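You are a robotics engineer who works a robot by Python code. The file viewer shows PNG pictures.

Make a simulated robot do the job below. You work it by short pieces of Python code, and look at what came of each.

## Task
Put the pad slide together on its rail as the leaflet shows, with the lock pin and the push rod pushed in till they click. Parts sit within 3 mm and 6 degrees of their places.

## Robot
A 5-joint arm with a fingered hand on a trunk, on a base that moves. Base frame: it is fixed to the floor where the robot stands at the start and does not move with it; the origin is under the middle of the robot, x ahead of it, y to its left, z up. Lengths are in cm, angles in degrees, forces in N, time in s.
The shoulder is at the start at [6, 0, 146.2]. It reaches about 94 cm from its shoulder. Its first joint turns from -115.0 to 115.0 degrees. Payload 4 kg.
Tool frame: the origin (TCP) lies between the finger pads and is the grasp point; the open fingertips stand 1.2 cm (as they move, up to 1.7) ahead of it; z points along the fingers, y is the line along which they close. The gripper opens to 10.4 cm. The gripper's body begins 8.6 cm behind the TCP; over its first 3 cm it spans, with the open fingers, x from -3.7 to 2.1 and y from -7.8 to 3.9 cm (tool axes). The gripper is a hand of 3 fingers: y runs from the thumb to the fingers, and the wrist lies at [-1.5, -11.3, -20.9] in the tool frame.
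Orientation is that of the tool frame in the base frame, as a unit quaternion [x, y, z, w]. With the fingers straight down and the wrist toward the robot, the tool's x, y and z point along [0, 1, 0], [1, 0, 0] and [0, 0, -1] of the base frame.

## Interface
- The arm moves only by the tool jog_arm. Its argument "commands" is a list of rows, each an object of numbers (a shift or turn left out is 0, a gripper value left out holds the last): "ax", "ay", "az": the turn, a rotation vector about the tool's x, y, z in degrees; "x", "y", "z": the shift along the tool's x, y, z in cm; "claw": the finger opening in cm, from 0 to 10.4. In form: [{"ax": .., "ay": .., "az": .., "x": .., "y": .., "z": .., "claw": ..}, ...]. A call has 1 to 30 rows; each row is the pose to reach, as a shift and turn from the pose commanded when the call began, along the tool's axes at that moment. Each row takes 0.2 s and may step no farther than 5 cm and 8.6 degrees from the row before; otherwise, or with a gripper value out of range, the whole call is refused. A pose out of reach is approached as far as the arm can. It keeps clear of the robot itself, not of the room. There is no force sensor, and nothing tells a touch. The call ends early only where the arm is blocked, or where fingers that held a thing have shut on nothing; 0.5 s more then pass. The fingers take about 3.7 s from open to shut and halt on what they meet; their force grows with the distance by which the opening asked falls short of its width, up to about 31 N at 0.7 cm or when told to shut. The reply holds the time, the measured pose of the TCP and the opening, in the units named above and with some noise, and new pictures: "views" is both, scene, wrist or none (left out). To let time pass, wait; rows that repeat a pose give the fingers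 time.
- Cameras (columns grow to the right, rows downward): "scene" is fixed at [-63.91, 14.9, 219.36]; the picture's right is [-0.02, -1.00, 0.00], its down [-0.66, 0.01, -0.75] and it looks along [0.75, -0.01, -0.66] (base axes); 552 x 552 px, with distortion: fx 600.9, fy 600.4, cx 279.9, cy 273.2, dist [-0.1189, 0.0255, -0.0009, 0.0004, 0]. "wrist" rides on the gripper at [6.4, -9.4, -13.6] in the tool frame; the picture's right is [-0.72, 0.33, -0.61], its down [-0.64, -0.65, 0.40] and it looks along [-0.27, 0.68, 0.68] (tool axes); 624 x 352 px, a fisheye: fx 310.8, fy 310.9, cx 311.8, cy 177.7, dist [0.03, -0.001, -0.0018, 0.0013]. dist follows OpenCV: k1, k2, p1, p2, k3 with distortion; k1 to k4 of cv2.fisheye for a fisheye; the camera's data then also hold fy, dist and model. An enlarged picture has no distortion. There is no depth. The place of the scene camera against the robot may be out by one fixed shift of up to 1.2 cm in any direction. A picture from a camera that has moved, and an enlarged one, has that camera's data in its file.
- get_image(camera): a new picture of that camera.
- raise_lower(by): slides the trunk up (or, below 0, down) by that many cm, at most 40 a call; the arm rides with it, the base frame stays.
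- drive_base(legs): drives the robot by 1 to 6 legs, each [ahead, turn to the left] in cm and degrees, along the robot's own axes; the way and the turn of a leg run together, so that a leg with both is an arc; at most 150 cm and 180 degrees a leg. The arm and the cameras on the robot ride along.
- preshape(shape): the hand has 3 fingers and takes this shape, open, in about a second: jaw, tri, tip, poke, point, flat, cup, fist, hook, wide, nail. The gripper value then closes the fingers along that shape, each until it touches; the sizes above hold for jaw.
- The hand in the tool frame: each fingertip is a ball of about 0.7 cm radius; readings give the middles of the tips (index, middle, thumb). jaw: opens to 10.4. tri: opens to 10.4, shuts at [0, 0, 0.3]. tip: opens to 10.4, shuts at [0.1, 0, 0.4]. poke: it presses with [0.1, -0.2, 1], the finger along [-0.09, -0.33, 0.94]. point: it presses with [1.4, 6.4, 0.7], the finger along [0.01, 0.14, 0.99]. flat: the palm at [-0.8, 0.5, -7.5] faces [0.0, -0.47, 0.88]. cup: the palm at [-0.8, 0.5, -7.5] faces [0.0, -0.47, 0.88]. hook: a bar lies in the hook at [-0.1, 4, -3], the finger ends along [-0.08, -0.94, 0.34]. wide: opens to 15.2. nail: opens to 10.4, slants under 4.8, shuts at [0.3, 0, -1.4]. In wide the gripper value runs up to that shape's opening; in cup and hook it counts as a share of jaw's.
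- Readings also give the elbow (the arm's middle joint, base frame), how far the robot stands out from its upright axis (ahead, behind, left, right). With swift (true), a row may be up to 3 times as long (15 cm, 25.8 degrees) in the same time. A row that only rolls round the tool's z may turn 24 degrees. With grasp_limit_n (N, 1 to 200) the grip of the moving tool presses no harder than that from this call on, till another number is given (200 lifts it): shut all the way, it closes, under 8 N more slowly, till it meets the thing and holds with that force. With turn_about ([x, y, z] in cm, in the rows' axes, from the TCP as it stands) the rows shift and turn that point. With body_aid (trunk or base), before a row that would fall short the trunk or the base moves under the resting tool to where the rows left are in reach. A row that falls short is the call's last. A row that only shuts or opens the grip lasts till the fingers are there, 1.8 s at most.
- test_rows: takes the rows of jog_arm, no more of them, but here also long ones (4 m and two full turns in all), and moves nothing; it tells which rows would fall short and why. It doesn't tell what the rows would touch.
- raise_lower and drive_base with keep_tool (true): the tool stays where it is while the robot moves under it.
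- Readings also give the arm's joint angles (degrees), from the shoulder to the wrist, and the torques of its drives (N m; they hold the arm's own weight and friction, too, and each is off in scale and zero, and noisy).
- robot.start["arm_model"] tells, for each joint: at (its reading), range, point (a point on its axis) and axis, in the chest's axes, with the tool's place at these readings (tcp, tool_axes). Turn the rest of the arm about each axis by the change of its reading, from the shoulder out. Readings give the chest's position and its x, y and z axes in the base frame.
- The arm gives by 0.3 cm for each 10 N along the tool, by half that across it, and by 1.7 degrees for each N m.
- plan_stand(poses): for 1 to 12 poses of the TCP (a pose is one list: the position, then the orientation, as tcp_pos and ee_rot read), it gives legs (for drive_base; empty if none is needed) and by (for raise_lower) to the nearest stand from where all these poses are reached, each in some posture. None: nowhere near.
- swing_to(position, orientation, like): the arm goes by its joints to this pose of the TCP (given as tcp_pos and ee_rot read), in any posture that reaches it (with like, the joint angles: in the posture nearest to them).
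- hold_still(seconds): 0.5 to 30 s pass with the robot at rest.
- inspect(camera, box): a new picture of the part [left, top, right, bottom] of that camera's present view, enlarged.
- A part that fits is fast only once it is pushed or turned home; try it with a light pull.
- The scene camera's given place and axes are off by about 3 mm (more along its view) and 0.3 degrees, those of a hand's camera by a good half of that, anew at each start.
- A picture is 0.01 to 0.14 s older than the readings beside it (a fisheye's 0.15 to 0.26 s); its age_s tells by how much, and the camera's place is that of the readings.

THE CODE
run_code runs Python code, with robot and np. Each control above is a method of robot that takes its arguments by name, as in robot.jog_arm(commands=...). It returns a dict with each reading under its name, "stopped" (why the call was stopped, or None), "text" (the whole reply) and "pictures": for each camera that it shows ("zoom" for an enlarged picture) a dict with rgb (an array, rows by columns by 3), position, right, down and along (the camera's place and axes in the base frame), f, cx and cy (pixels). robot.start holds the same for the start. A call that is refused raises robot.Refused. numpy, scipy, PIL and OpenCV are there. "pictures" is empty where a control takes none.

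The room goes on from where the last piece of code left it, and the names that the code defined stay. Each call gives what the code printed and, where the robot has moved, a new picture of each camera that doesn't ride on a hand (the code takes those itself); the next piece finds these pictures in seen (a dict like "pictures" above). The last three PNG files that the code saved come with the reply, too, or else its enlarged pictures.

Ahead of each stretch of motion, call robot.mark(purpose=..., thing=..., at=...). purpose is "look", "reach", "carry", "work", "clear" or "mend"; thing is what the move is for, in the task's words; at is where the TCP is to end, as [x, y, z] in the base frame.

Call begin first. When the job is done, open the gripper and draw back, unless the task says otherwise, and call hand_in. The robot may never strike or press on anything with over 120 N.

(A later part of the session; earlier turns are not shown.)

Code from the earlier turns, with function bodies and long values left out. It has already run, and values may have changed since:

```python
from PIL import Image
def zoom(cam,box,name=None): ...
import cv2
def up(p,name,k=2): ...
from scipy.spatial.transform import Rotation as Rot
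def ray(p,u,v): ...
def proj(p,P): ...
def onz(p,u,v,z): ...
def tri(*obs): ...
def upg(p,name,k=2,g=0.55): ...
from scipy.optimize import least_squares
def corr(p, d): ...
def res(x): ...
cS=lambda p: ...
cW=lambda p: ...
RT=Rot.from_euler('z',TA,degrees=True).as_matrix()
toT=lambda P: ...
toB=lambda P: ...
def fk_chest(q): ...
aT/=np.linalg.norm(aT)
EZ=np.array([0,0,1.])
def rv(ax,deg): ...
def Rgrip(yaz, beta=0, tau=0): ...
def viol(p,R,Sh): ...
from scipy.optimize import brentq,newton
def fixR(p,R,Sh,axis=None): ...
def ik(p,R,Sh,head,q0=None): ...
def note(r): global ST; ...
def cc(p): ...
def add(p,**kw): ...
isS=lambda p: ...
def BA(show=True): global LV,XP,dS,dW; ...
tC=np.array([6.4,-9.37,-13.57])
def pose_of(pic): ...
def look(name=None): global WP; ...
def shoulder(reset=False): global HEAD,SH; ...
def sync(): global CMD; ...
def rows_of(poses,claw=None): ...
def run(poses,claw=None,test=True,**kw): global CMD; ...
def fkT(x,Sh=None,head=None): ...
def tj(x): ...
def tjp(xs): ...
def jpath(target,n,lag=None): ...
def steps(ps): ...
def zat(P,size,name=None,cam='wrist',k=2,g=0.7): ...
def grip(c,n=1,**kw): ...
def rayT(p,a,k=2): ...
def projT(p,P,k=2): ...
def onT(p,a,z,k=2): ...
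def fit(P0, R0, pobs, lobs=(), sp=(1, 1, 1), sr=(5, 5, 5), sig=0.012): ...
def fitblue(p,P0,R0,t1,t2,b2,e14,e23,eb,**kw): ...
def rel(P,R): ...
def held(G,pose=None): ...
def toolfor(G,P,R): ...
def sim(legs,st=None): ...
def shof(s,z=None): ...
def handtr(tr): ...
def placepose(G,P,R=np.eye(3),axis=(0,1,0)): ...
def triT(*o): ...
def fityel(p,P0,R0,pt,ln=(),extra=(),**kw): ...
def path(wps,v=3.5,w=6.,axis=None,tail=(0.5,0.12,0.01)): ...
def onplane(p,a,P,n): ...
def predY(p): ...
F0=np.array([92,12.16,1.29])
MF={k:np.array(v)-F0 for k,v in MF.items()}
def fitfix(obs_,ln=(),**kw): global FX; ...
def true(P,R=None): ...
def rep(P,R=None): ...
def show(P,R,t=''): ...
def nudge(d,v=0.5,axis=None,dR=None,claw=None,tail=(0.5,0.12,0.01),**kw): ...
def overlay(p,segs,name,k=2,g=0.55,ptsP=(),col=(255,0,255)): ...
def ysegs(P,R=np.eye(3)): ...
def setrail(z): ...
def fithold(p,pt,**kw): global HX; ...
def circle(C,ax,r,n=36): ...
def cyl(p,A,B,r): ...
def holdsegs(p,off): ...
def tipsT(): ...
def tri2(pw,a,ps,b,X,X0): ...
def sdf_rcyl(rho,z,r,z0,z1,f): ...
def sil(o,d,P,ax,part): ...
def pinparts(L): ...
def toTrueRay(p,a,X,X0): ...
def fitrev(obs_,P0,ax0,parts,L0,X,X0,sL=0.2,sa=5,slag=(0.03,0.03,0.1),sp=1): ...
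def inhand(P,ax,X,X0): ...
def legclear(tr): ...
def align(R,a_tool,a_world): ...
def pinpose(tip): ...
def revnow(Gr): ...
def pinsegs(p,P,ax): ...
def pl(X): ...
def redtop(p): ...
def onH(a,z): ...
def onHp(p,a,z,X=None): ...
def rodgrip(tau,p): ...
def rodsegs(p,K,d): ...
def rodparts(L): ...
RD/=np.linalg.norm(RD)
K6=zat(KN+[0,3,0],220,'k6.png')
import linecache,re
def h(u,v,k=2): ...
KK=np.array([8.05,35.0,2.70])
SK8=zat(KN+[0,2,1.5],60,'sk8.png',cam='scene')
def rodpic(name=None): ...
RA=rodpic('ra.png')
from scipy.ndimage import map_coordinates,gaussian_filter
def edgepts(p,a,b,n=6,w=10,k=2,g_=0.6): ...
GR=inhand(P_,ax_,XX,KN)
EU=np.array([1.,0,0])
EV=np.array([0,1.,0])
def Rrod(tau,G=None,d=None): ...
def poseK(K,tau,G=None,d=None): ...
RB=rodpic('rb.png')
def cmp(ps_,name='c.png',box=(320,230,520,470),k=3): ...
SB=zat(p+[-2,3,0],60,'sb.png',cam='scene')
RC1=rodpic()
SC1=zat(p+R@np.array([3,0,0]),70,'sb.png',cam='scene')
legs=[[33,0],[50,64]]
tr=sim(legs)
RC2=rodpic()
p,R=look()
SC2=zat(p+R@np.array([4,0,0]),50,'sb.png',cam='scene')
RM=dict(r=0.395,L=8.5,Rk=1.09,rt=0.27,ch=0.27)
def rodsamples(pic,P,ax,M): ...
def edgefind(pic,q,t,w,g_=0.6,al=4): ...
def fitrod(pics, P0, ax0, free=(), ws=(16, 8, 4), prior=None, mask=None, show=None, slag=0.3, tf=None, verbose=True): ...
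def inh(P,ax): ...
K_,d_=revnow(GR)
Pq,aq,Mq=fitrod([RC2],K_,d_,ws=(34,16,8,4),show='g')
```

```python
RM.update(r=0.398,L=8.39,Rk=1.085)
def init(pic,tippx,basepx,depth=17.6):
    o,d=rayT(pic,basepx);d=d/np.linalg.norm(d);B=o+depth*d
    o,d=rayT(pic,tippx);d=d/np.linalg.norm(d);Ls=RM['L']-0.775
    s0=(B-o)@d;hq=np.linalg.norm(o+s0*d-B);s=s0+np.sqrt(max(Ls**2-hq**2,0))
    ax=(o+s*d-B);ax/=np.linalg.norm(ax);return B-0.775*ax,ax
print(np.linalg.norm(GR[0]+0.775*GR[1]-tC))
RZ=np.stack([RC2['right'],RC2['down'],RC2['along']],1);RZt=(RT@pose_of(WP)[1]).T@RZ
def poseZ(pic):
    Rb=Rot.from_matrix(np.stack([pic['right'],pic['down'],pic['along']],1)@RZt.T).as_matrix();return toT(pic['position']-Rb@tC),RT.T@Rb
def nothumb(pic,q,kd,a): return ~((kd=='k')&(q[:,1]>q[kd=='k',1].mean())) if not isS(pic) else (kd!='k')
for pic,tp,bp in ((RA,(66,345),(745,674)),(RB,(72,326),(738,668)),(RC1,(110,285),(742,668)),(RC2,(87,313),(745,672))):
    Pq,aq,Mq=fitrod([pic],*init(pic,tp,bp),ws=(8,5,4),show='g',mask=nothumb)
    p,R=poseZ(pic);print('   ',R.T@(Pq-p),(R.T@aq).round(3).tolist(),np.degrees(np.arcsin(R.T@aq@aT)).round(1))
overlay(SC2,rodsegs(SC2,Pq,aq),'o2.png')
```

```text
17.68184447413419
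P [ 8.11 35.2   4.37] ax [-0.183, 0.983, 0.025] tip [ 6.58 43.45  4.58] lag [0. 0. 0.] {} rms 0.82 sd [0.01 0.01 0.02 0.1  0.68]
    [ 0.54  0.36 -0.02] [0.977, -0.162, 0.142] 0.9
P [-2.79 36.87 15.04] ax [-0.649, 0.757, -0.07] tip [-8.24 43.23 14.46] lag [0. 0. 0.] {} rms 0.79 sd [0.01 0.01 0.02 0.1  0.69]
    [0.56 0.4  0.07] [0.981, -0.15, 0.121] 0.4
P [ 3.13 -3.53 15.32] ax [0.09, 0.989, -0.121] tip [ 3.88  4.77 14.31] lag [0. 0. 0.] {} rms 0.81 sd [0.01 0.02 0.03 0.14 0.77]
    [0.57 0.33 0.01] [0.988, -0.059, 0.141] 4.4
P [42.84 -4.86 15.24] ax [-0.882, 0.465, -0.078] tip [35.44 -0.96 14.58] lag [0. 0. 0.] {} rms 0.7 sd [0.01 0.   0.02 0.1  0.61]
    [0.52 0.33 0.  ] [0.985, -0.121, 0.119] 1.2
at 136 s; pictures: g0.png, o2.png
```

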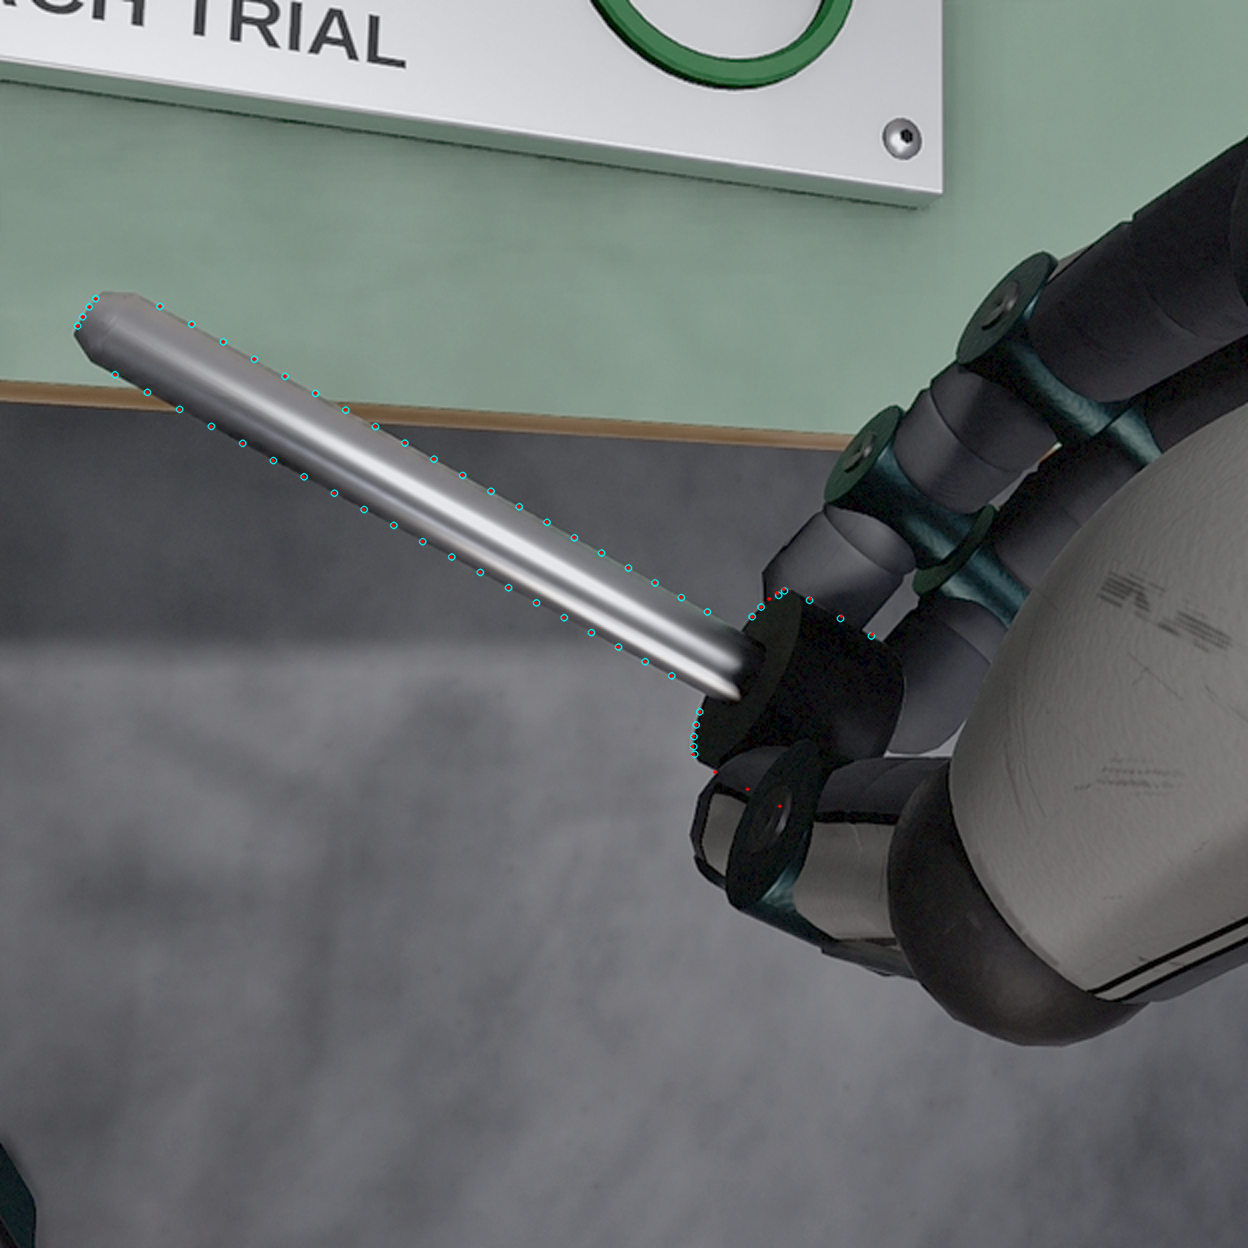

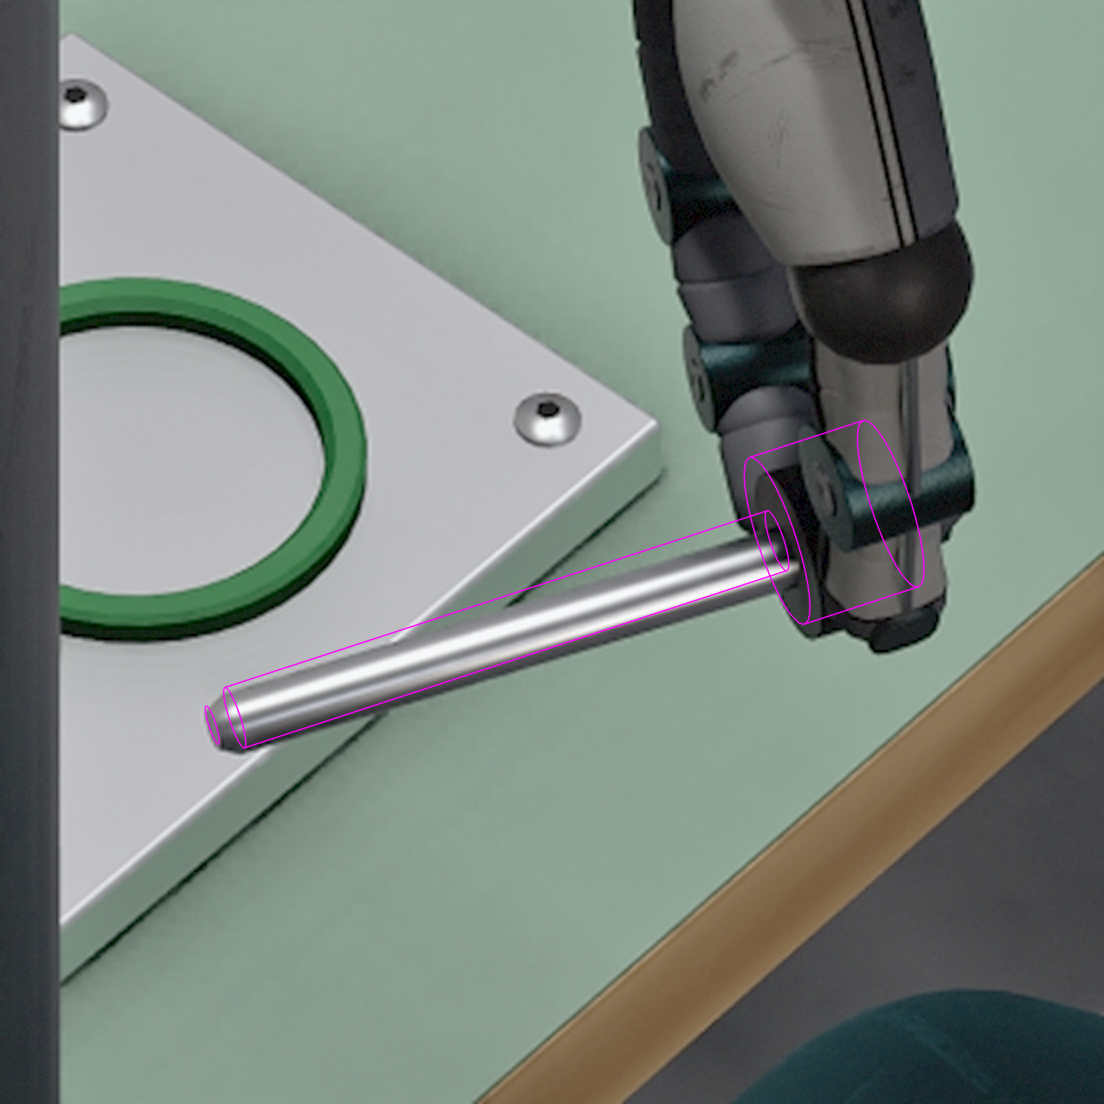

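```python
def planeN(pic,e1,e2):
    ns=[]
    for e in (e1,e2):
        n=np.cross(rayT(pic,e[0])[1],rayT(pic,e[-1])[1]);ns.append(n/np.linalg.norm(n))
    n=ns[0]+ns[1];return n/np.linalg.norm(n)
for pic,tp,bp,sp,ea,eb in ((RA,(66,345),(745,674),SK8,((315,377),(490,479)),((290,416),(480,529))),(RB,(72,326),(738,668),SB,((275,586),(570,581)),((275,634),(570,630))),(RC1,(110,285),(742,668),SC1,((385,381),(470,463)),((365,433),(490,554))),(RC2,(87,313),(745,672),SC2,((250,686),(740,539)),((285,741),(765,593)))):
    Pq,aq,Mq=fitrod([pic],*init(pic,tp,bp),ws=(8,5,4),mask=nothumb,verbose=False)
    n1=np.cross(aq,Pq-rayT(pic,(0,0))[0]);n1/=np.linalg.norm(n1)
    n2=planeN(sp,edgepts(sp,*ea,w=6),edgepts(sp,*eb,w=6));a=np.cross(n1,n2);s_=np.linalg.norm(a);a=a/s_*np.sign(a@aq)
    p,R=poseZ(pic);print('planes angle',np.degrees(np.arcsin(s_)).round(0),'off-plane',np.degrees(aq@n2).round(2),(R.T@a).round(3).tolist(),np.degrees(np.arcsin(R.T@a@aT)).round(1),'single',np.degrees(np.arcsin(R.T@aq@aT)).round(1))
```

```text
edge [-1.0, -0.5, -0.2, 0.0, 6.0, 0.5]
 edge [3.0, 1.8, 2.0, 2.0, 3.0, -2.8]
planes angle 19.0 off-plane 0.81 [0.977, -0.184, 0.104] -1.6 single 0.9
 edge [-1.8, -1.5, -1.8, -1.5, -1.5, -1.5]
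 edge [1.0, 0.8, 1.0, 0.2, 0.5, -0.5]
planes angle 32.0 off-plane 0.05 [0.981, -0.151, 0.119] 0.3 single 0.4
 edge [-0.5, -0.8, -0.5, -0.5, -0.5, -0.5]
 edge [-1.0, -0.5, -0.5, -0.5, -0.2, -0.2]
planes angle 10.0 off-plane 0.26 [0.99, -0.073, 0.119] 2.9 single 4.4
 edge [-1.2, -1.5, 6.0, 6.0, -1.8, -1.0]
 edge [-1.0, 6.0, 1.0, 1.5, 2.0, 2.5]
planes angle 30.0 off-plane 1.33 [0.986, -0.146, 0.079] -1.4 single 1.2
at 136 s; pictures: none, as the robot has not moved
```

```python
r=note(robot.drive_base(legs=[[64,0]]));sync()
x_,y_,hd_=ST['robot x, y, heading'];c_=toT([x_,y_,0])[:2]
def f_(l):
    e=sim([l])[-1];s=shof(e);return [(s[0]-95)/0.5,(e[1]+39.7)/1,(e[2]-29)/3]
leg=least_squares(f_,[18,28]).x.round(1).tolist();e=sim([leg])[-1];print(leg,e,shof(e),handtr(sim([leg]))[-1])
assert r['stopped'] is None and -42<e[1]<-38 and 22<e[2]<34
r=note(robot.drive_base(legs=[leg]));sync();print(SH)
RC3=rodpic('rc1.png');look('w.png')
```

```text
t 139.3 stop None tcpT [108.12  -5.37  15.2 ] open 1.66 base [ 72.   -43.94] 0.26 q [-50.6  53.6 104.6   7.   -2.7] tq [  0.08 -18.91  -4.12  -0.37  -0.09]
[18.5, 28.3] [ 89.73 -39.38  28.56] [ 95.   -36.51  53.41] [103.25  11.82]
t 141.3 stop None tcpT [102.69  11.94  15.28] open 1.66 base [ 90.17 -39.02] 29.36 q [-50.6  53.5 104.7   7.   -2.7] tq [ -0.2  -17.9   -4.1   -0.41  -0.08]
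[ 95.41 -36.2   53.29]
at 141 s; pictures: scene, rc1.png, w.png
```

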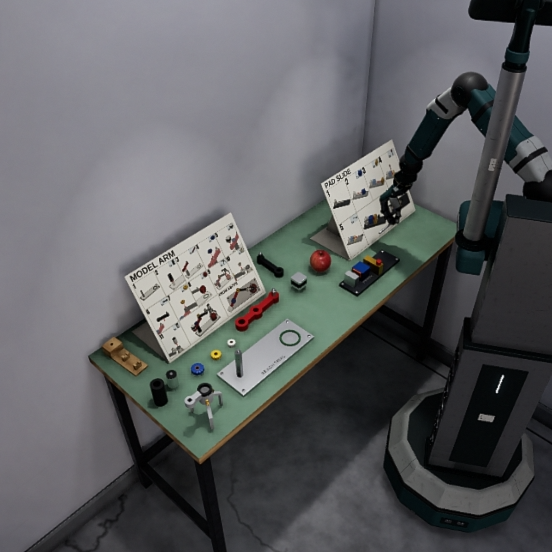

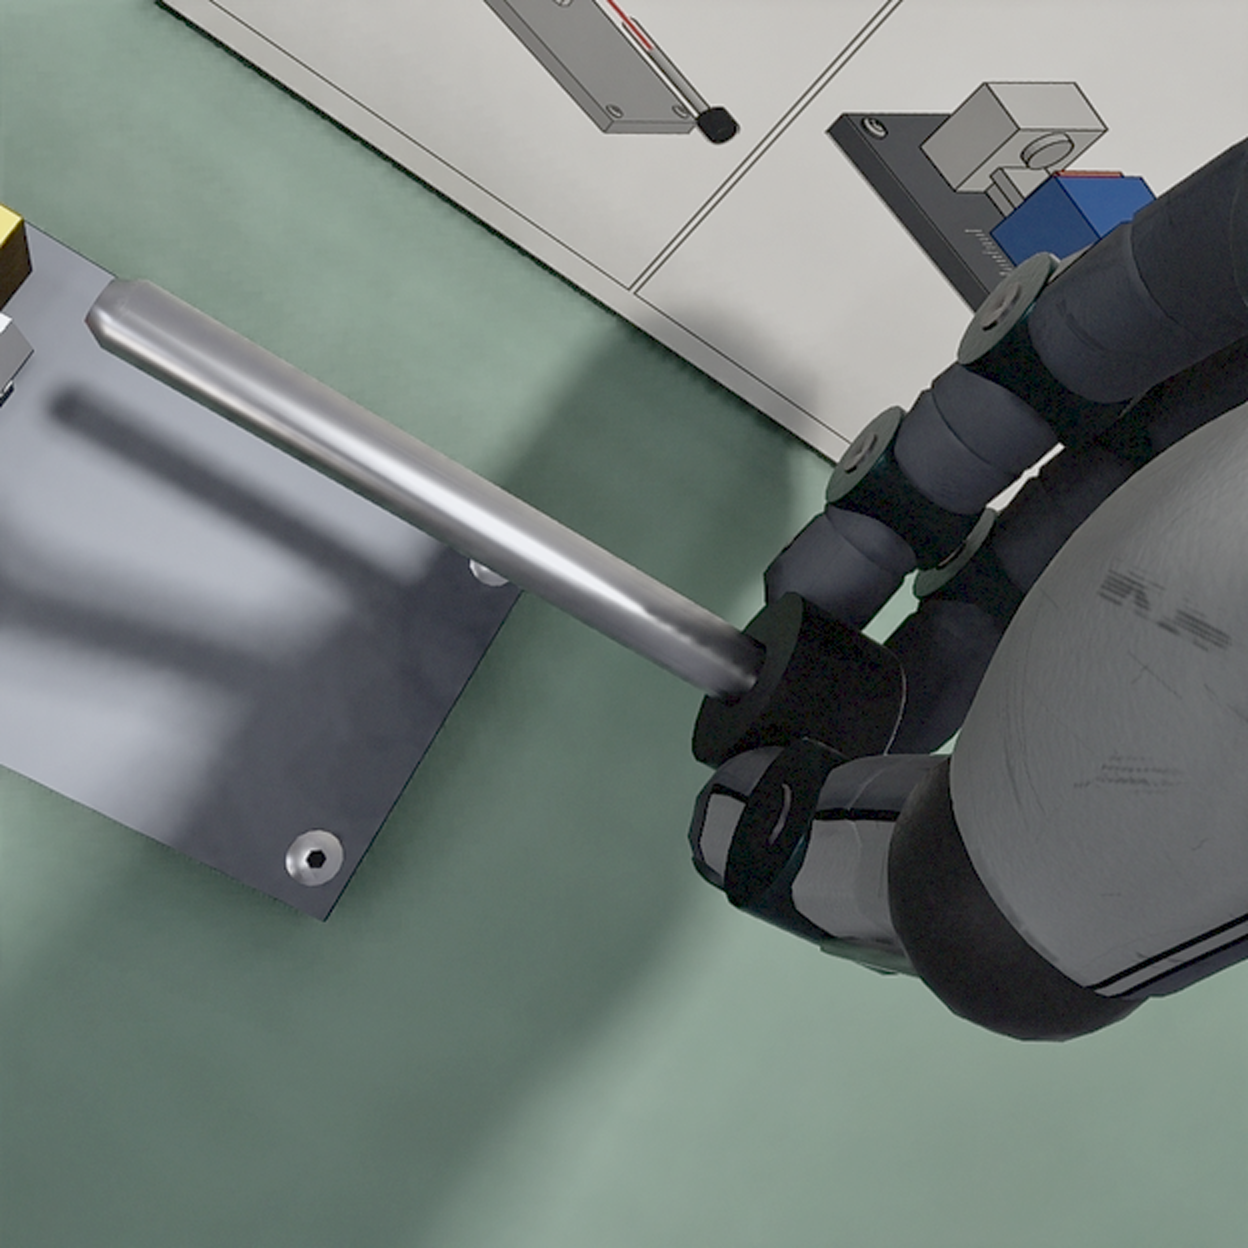

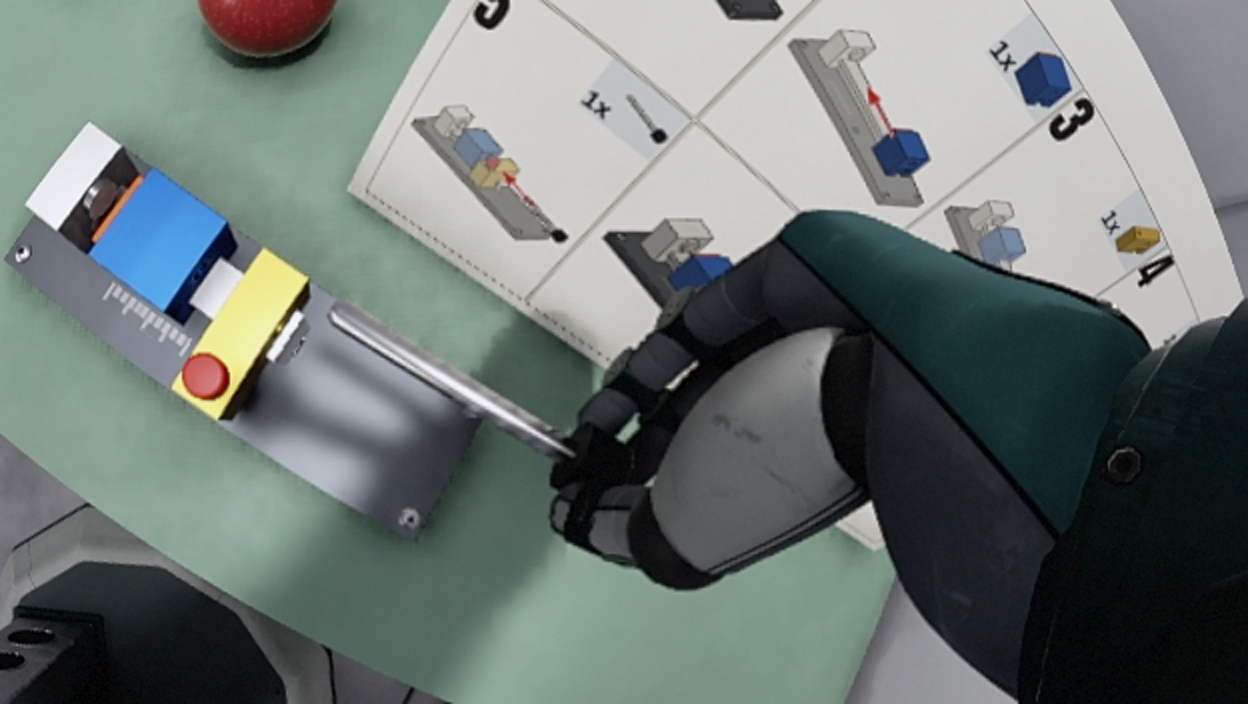

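```python
print({k:np.round(v+F0,2).tolist() for k,v in MF.items() if not re.match(r'[oi]\d',k) or k in('o0','o20','i0','i20')},F0)
Pq,aq,Mq=fitrod([RC3],*init(RC3,(99,299),(745,672)),ws=(8,5,4),mask=nothumb);GR=inh(Pq,aq)
Y1=zat([90.3,11.5,4],130,'y1.png',g=0.5)
SC3=zat(Pq+4*aq,44,'sb.png',cam='scene')
```

```text
{'hole': [90.11, 8.77, 1.29], 'screwBR': [100.83, 14.27, 1.53], 'screwFR': [100.83, 8.07, 1.53], 'screwFL': [77.4, 8.05, 1.55], 'sc20o': [87.53, 8.74, 1.3], 'sc0': [82.72, 9.65, 1.3], 'railB': [91.72, 13.35, 2.86], 'railF': [91.72, 10.97, 2.86], 'railB0': [80.56, 13.34, 2.86], 'railF0': [80.56, 10.96, 2.86], 'pFL': [76.63, 7.17, 1.29], 'pFR': [101.61, 7.19, 1.29], 'pBR': [101.61, 15.14, 1.29], 'pBL': [76.63, 15.12, 1.29], 'anvTFL': [78.34, 9.88, 5.26], 'anvTFR': [80.56, 9.88, 5.26], 'anvTBL': [78.34, 14.42, 5.26], 'anvTBR': [80.56, 14.42, 5.26], 'o0': [82.72, 8.74, 1.3], 'i0': [82.72, 9.64, 1.3], 'o20': [87.53, 8.74, 1.3], 'i20': [87.53, 9.64, 1.3], 'Ytl': [88.92, 14.44, 5.26], 'Ytr': [88.92, 7.58, 5.26], 'Ytlb': [91.3, 14.44, 5.26], 'Ytrb': [91.3, 7.58, 5.26], 'Ybl': [88.92, 14.44, 1.39], 'Ybr': [88.92, 7.58, 1.39], 'Ybrb': [91.3, 7.58, 1.39], 'Yph': [90.11, 8.78, 5.26], 'Yhole': [88.92, 12.16, 4.19], 'Ys1': [88.92, 13.41, 2.87], 'Ys2': [88.92, 10.91, 2.87], 'Bt3': [86.89, 9.92, 5.26]} [92.   12.16  1.29]
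P [102.32  12.39  15.09] ax [-0.999, -0.007, -0.049] tip [93.94 12.33 14.68] lag [0. 0. 0.] {} rms 0.63 sd [0.01 0.   0.01 0.09 0.51]
 in hand [0.49 0.35 0.05] [0.99, -0.114, 0.087] roll-axis angle 0.1
at 141 s; pictures: y1.png, sb.png
```

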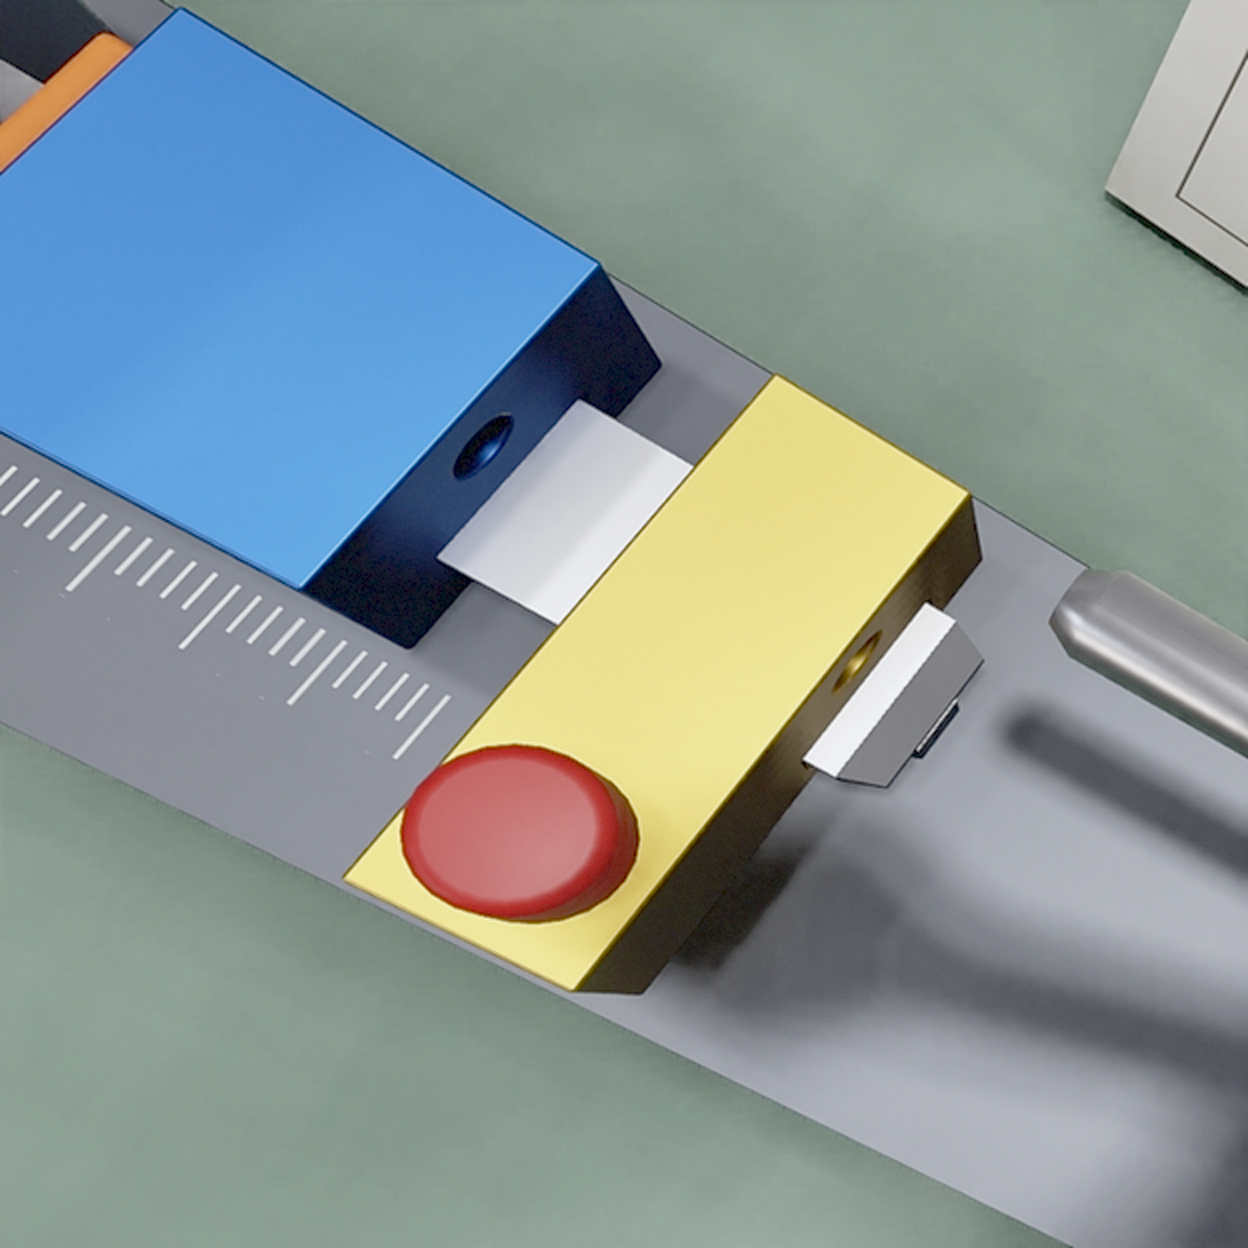

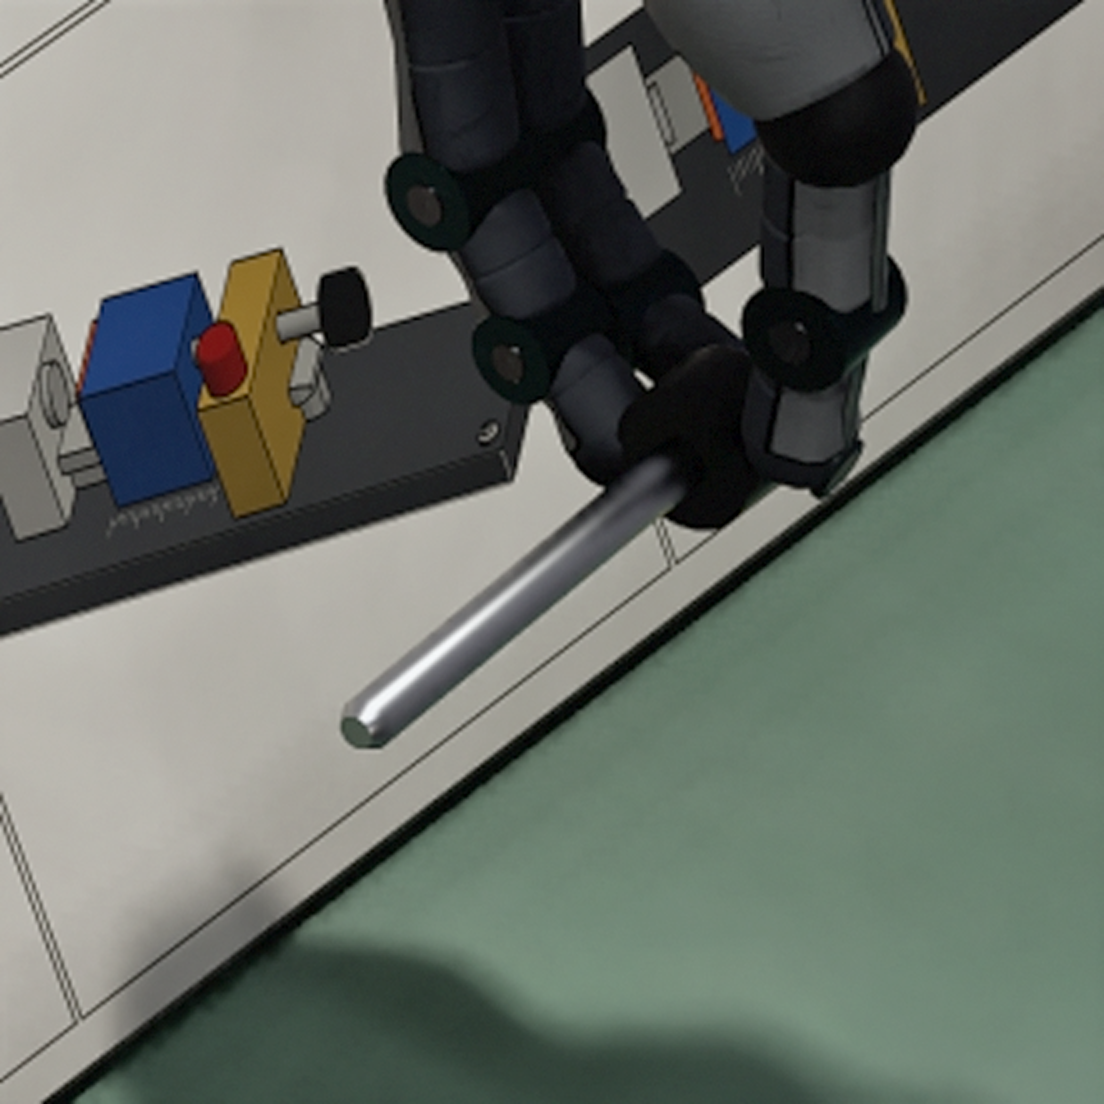

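```python
fitfix([(Y1,'Ytl',(777,373)),(Y1,'Ytlb',(971,495)),(Y1,'Ytr',(343,880)),(Y1,'Ytrb',(575,992)),(Y1,'Ybrb',(642,993)),(Y1,'o20',(396,757)),(Y1,'i20',(447,696)),(Y1,'o15',(290,703)),(Y1,'o10',(182,647)),(Y1,'o5',(69,589)),(RC3,'pFR',(326,921))])
for px in [(858,661)]: print('yellow hole',true(onplane(Y1,px,rep([91.31,12,4]),EU)) if True else 0)
print('blue top corners',true(onT(Y1,(302,588),rep([87,10,5.26])[2])),true(onT(Y1,(599,264),rep([87,14,5.26])[2])))
print(true(onplane(Y1,(483,446),rep([86.89,12,4]),EU)))
n1=np.cross(aq,Pq-rayT(RC3,(0,0))[0]);n1/=np.linalg.norm(n1)
n2=planeN(SC3,edgepts(SC3,(368,687),(585,505),w=6),edgepts(SC3,(400,728),(640,531),w=6));a=np.cross(n1,n2);s_=np.linalg.norm(a);a=a/s_*np.sign(a@aq);print(np.degrees(np.arcsin(s_)));inh(Pq,a)
overlay(SC3,rodsegs(SC3,true(Pq),FX[1].T@aq),'o2.png')
```

```text
fit [92.12 12.06  1.07] rpy [-0.05  0.16 -0.18] maxres 2.2 sd [0.01 0.   0.02 0.12 0.08 0.04]
 offset [ 0.12 -0.1  -0.22]
yellow hole [91.31 12.18  4.27]
blue top corners [86.9   9.92  5.26] [86.89 14.46  5.26]
[86.89 12.2   4.11]
 edge [-1.8, -1.8, -1.2, -0.5, 0.2, 0.8]
 edge [3.2, 2.8, 2.5, 2.2, 1.8, 1.2]
23.387979600514605
 in hand [0.49 0.35 0.05] [0.99, -0.123, 0.073] roll-axis angle -0.9
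at 141 s; pictures: o2.png
```

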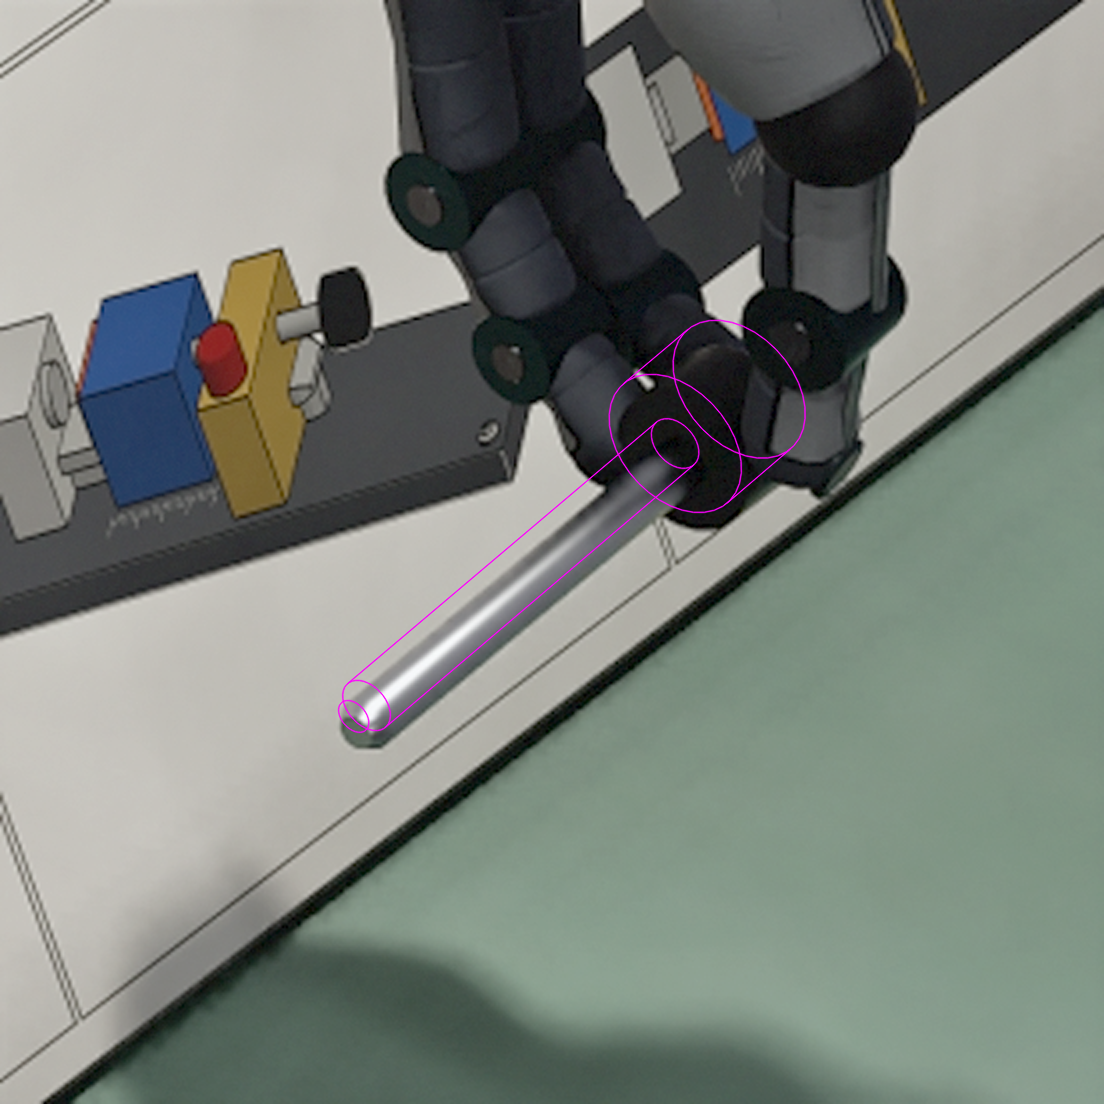

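```python
GR=(GR[0],np.array([0.99,-0.119,0.079]));GR=(GR[0],GR[1]/np.linalg.norm(GR[1]))
HOLE=np.array([91.31,12.18,4.19])
def poseTip(T,tau,G=None,d=None):
    # tip at T (reported frame); the unreachable part goes into the rod's pitch
    G=GR if G is None else G
    R0=Rrod(tau,G,d);tp=G[0]+RM['L']*G[1]
    a=newton(lambda a:viol(T-rv(EV,a)@R0@tp,rv(EV,a)@R0,SH),0.,x1=1.,tol=1e-6);R=rv(EV,a)@R0
    return T-R@tp,R,a
T1=HOLE+[1.2,0,0]+np.array([0.12,-0.1,-0.1])
p1,R1,a1=poseTip(T1,25);print(p1,a1,ik(p1,R1,SH,HEAD))
ps=path([(p1,R1)],v=2.0,w=3,tail=(0.7,0.35,0.1,0.01))
r=run(ps)
RD1=rodpic('rd1.png');Y2=zat([90.3,11.5,4],150,'y2.png',g=0.5)
SD1=zat([95,12,4],54,'sd1.png',cam='scene')
```

```text
[101.46  11.72   4.49] -1.4074917485220135 (array([-51.73,  70.32,  93.24,   4.33,  -0.81]), np.float64(0.003344643388825864))
t 143.4 stop None tcpT [101.52  11.74   4.42] open 1.66 base [ 90.16 -39.03] 29.36 q [-51.9  70.3  93.5   3.9  -0.8] tq [ -0.03 -20.    -2.99  -0.34  -0.08]
rows 9 meas [101.48  11.74   4.51] err [0.03 0.01 0.02] [ 0.18 -0.09  0.25]
at 143 s; pictures: scene, rd1.png, y2.png, sd1.png
```

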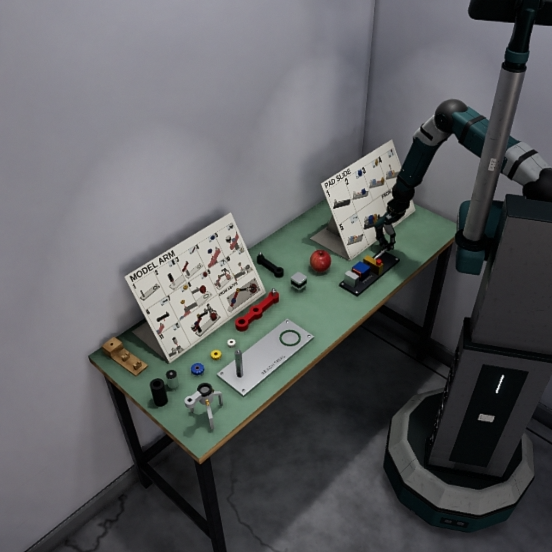

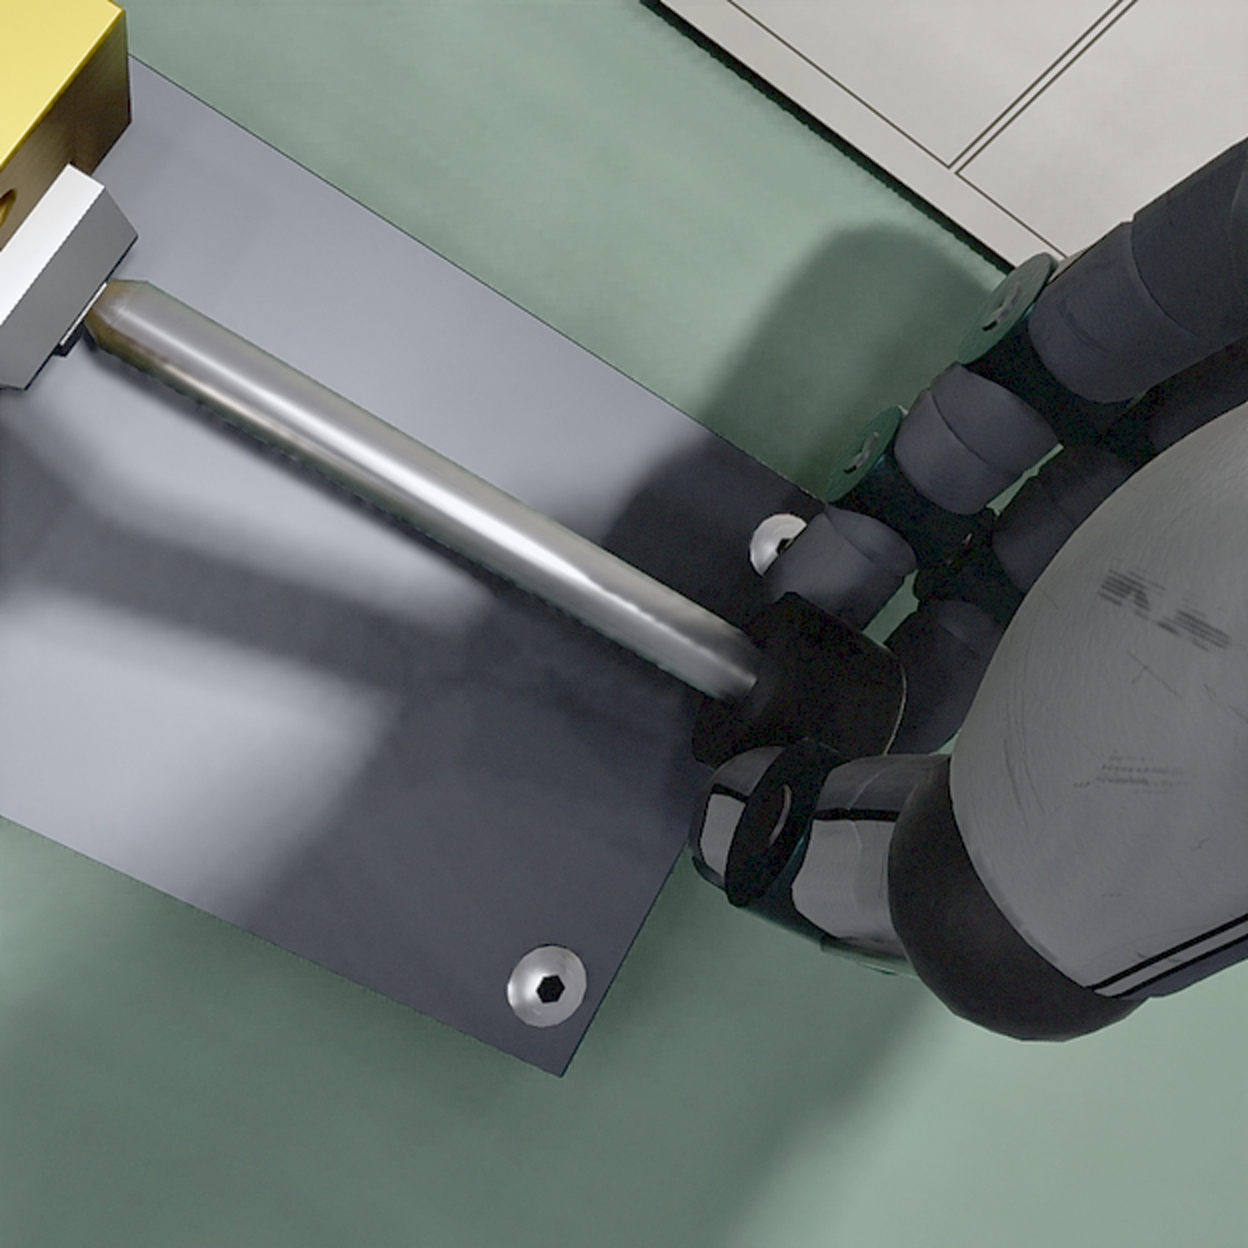

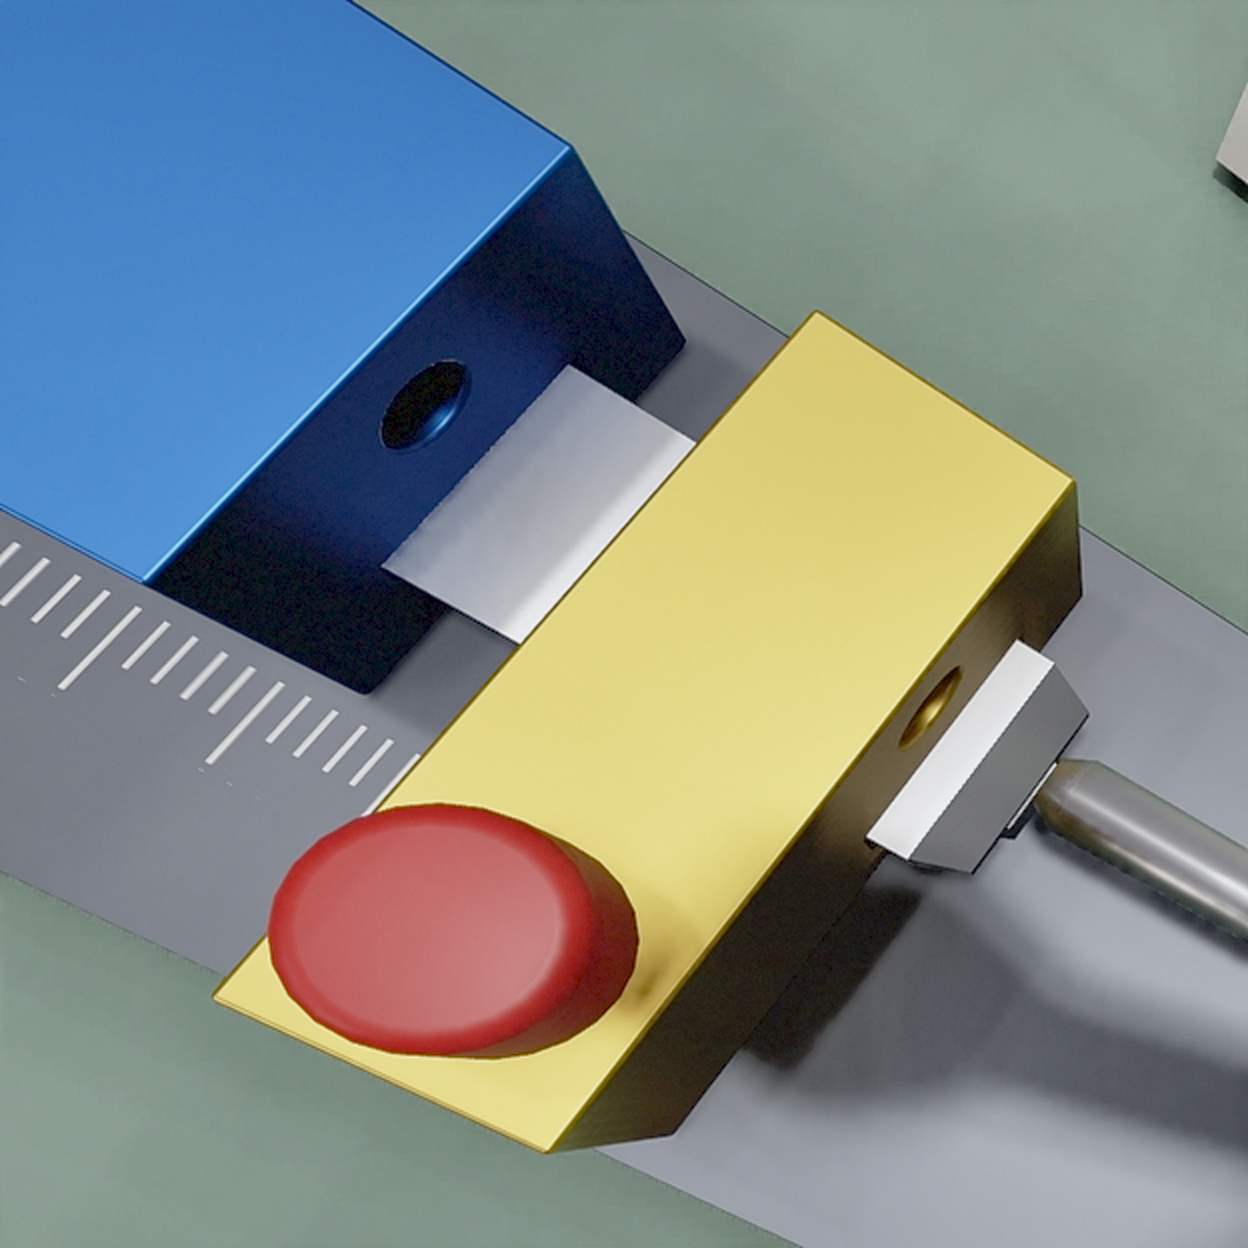

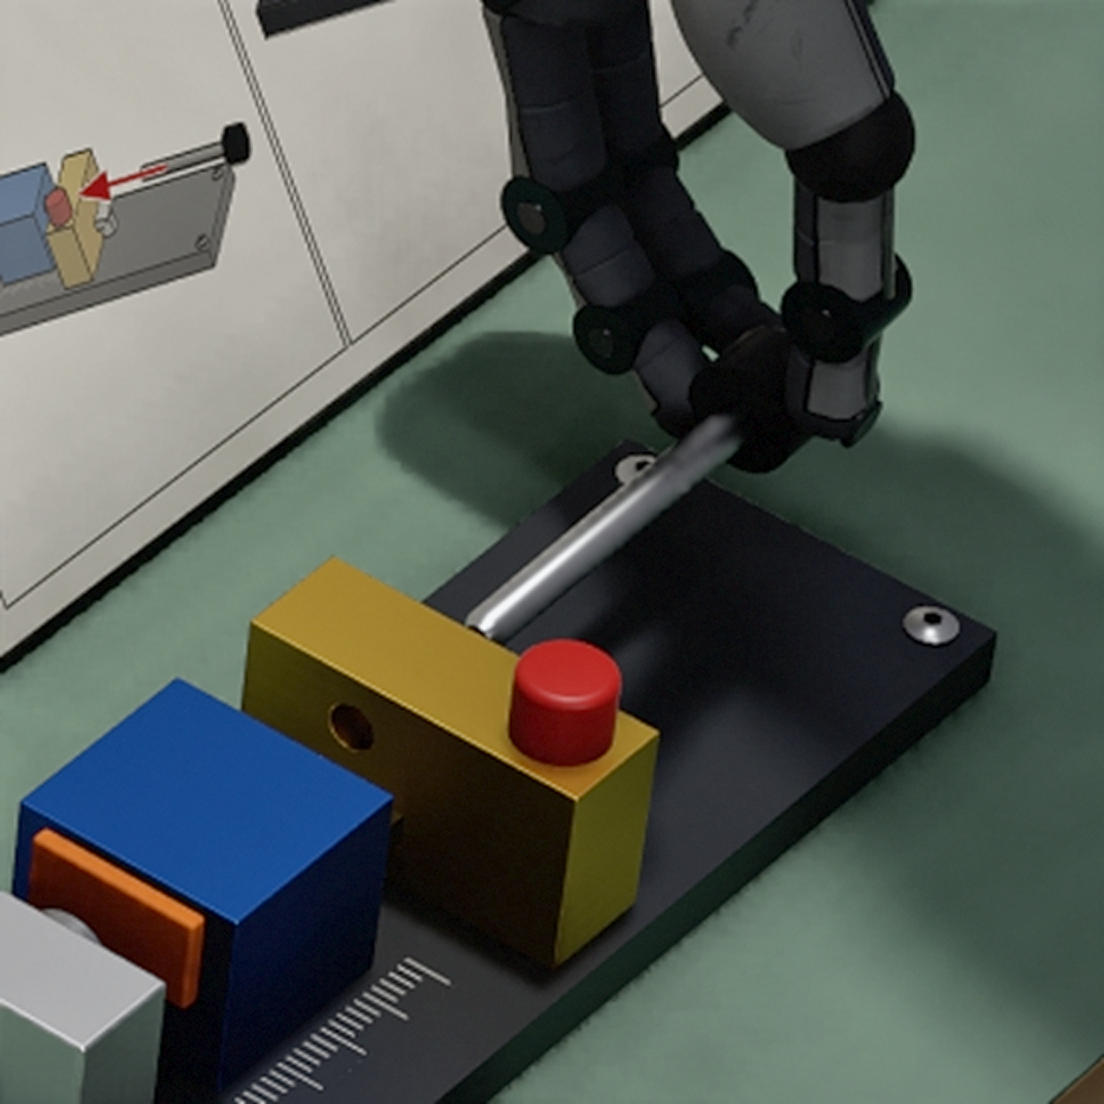

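```python
fitfix([(Y2,'Ytl',(817,309)),(Y2,'Ytlb',(1076,481)),(Y2,'Ytr',(211,998)),(Y2,'Ytrb',(548,1155)),(Y2,'Ybrb',(675,1134)),(Y2,'o15',(209,762)),(Y2,'i15',(281,683)),(Y2,'o10',(61,688)),(Y2,'i10',(138,607)),(RD1,'pFR',(562,1077)),(Y2,'Bt3',(145,582))])
print('yellow hole (z fixed)',true(onT(Y2,(931,707),rep(HOLE)[2])),true(onplane(Y2,(931,707),rep(HOLE),EU)))
print('blue hole',true(onplane(Y2,(426,405),rep([86.89,12,4]),EU)))
print('scene hole',onplane(SD1,(352,726),np.array([88.92,12,4]),EU),'scene corners',[onT(SD1,a,5.26).round(2).tolist() for a in [(251,623),(333,556),(658,733),(577,799)]])
def planeOf(pic,e1,e2):
    n=planeN(pic,e1,e2);o=rayT(pic,(0,0))[0]
    return (n,o) if isS(pic) else (FX[1].T@n,true(o))
def lineat(pl1,pl2,u):
    A=np.array([pl1[0],pl2[0],EU]);return np.linalg.solve(A,[pl1[0]@pl1[1],pl2[0]@pl2[1],u])
K_,d_=revnow(GR);Pq,aq,Mq=fitrod([RD1],K_,d_,ws=(8,5,4),mask=nothumb,show='g');inh(Pq,aq);print('single view true',true(Pq),true(Pq+RM['L']*aq),' prior',true(K_),true(K_+RM['L']*d_))
o=rayT(RD1,(0,0))[0];n1=np.cross(aq,Pq-o);pl1=(FX[1].T@n1/np.linalg.norm(n1),true(o))
pl2=planeOf(SD1,edgepts(SD1,(485,603),(605,503),w=6),edgepts(SD1,(512,627),(660,505),w=6))
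print(pl1[0],pl2[0],[lineat(pl1,pl2,u) for u in (92.5,100.9)])
overlay(SD1,rodsegs(SD1,true(K_),FX[1].T@d_)+[(HOLE+[-2.39,0,0],HOLE+[9,0,0])],'o2.png')
overlay(Y2,rodsegs(Y2,K_,d_)+[(rep(HOLE+[-4.42,0,0]),rep(HOLE+[9,0,0]))]+circle(rep(HOLE),EU,0.44),'o.png')
```

```text
fit [92.17 12.07  1.07] rpy [-0.03  0.14  0.01] maxres 2.3 sd [0.01 0.   0.02 0.11 0.07 0.04]
 offset [ 0.17 -0.09 -0.22]
yellow hole (z fixed) [91.29 12.18  4.19] [91.31 12.16  4.28]
blue hole [86.89 12.2   4.13]
scene hole [88.92 12.15  4.21] scene corners [[88.88, 14.38, 5.26], [91.26, 14.42, 5.26], [91.24, 7.58, 5.26], [88.93, 7.59, 5.26]]
P [101.04  12.09   4.32] ax [-0.999, -0.005, -0.038] tip [92.66 12.05  4.  ] lag [0. 0. 0.] {} rms 1.05 sd [0.01 0.   0.02 0.1  0.73]
 in hand [0.49 0.34 0.05] [0.989, -0.114, 0.09] roll-axis angle 0.2
single view true [100.86  12.18   4.56] [92.48 12.14  4.22]  prior [100.86  12.18   4.56] [92.48 12.15  4.32]
 edge [-2.5, -2.8, -2.5, -2.8, -3.0, -3.0]
 edge [4.0, 3.8, 3.5, 5.0, 5.2, 5.2]
[ 0.01 -0.99 -0.12] [ 0.01 -0.85 -0.52] [array([92.5 , 12.17,  3.98]), array([100.9 ,  12.25,   4.01])]
at 143 s; pictures: g0.png, o2.png, o.png
```

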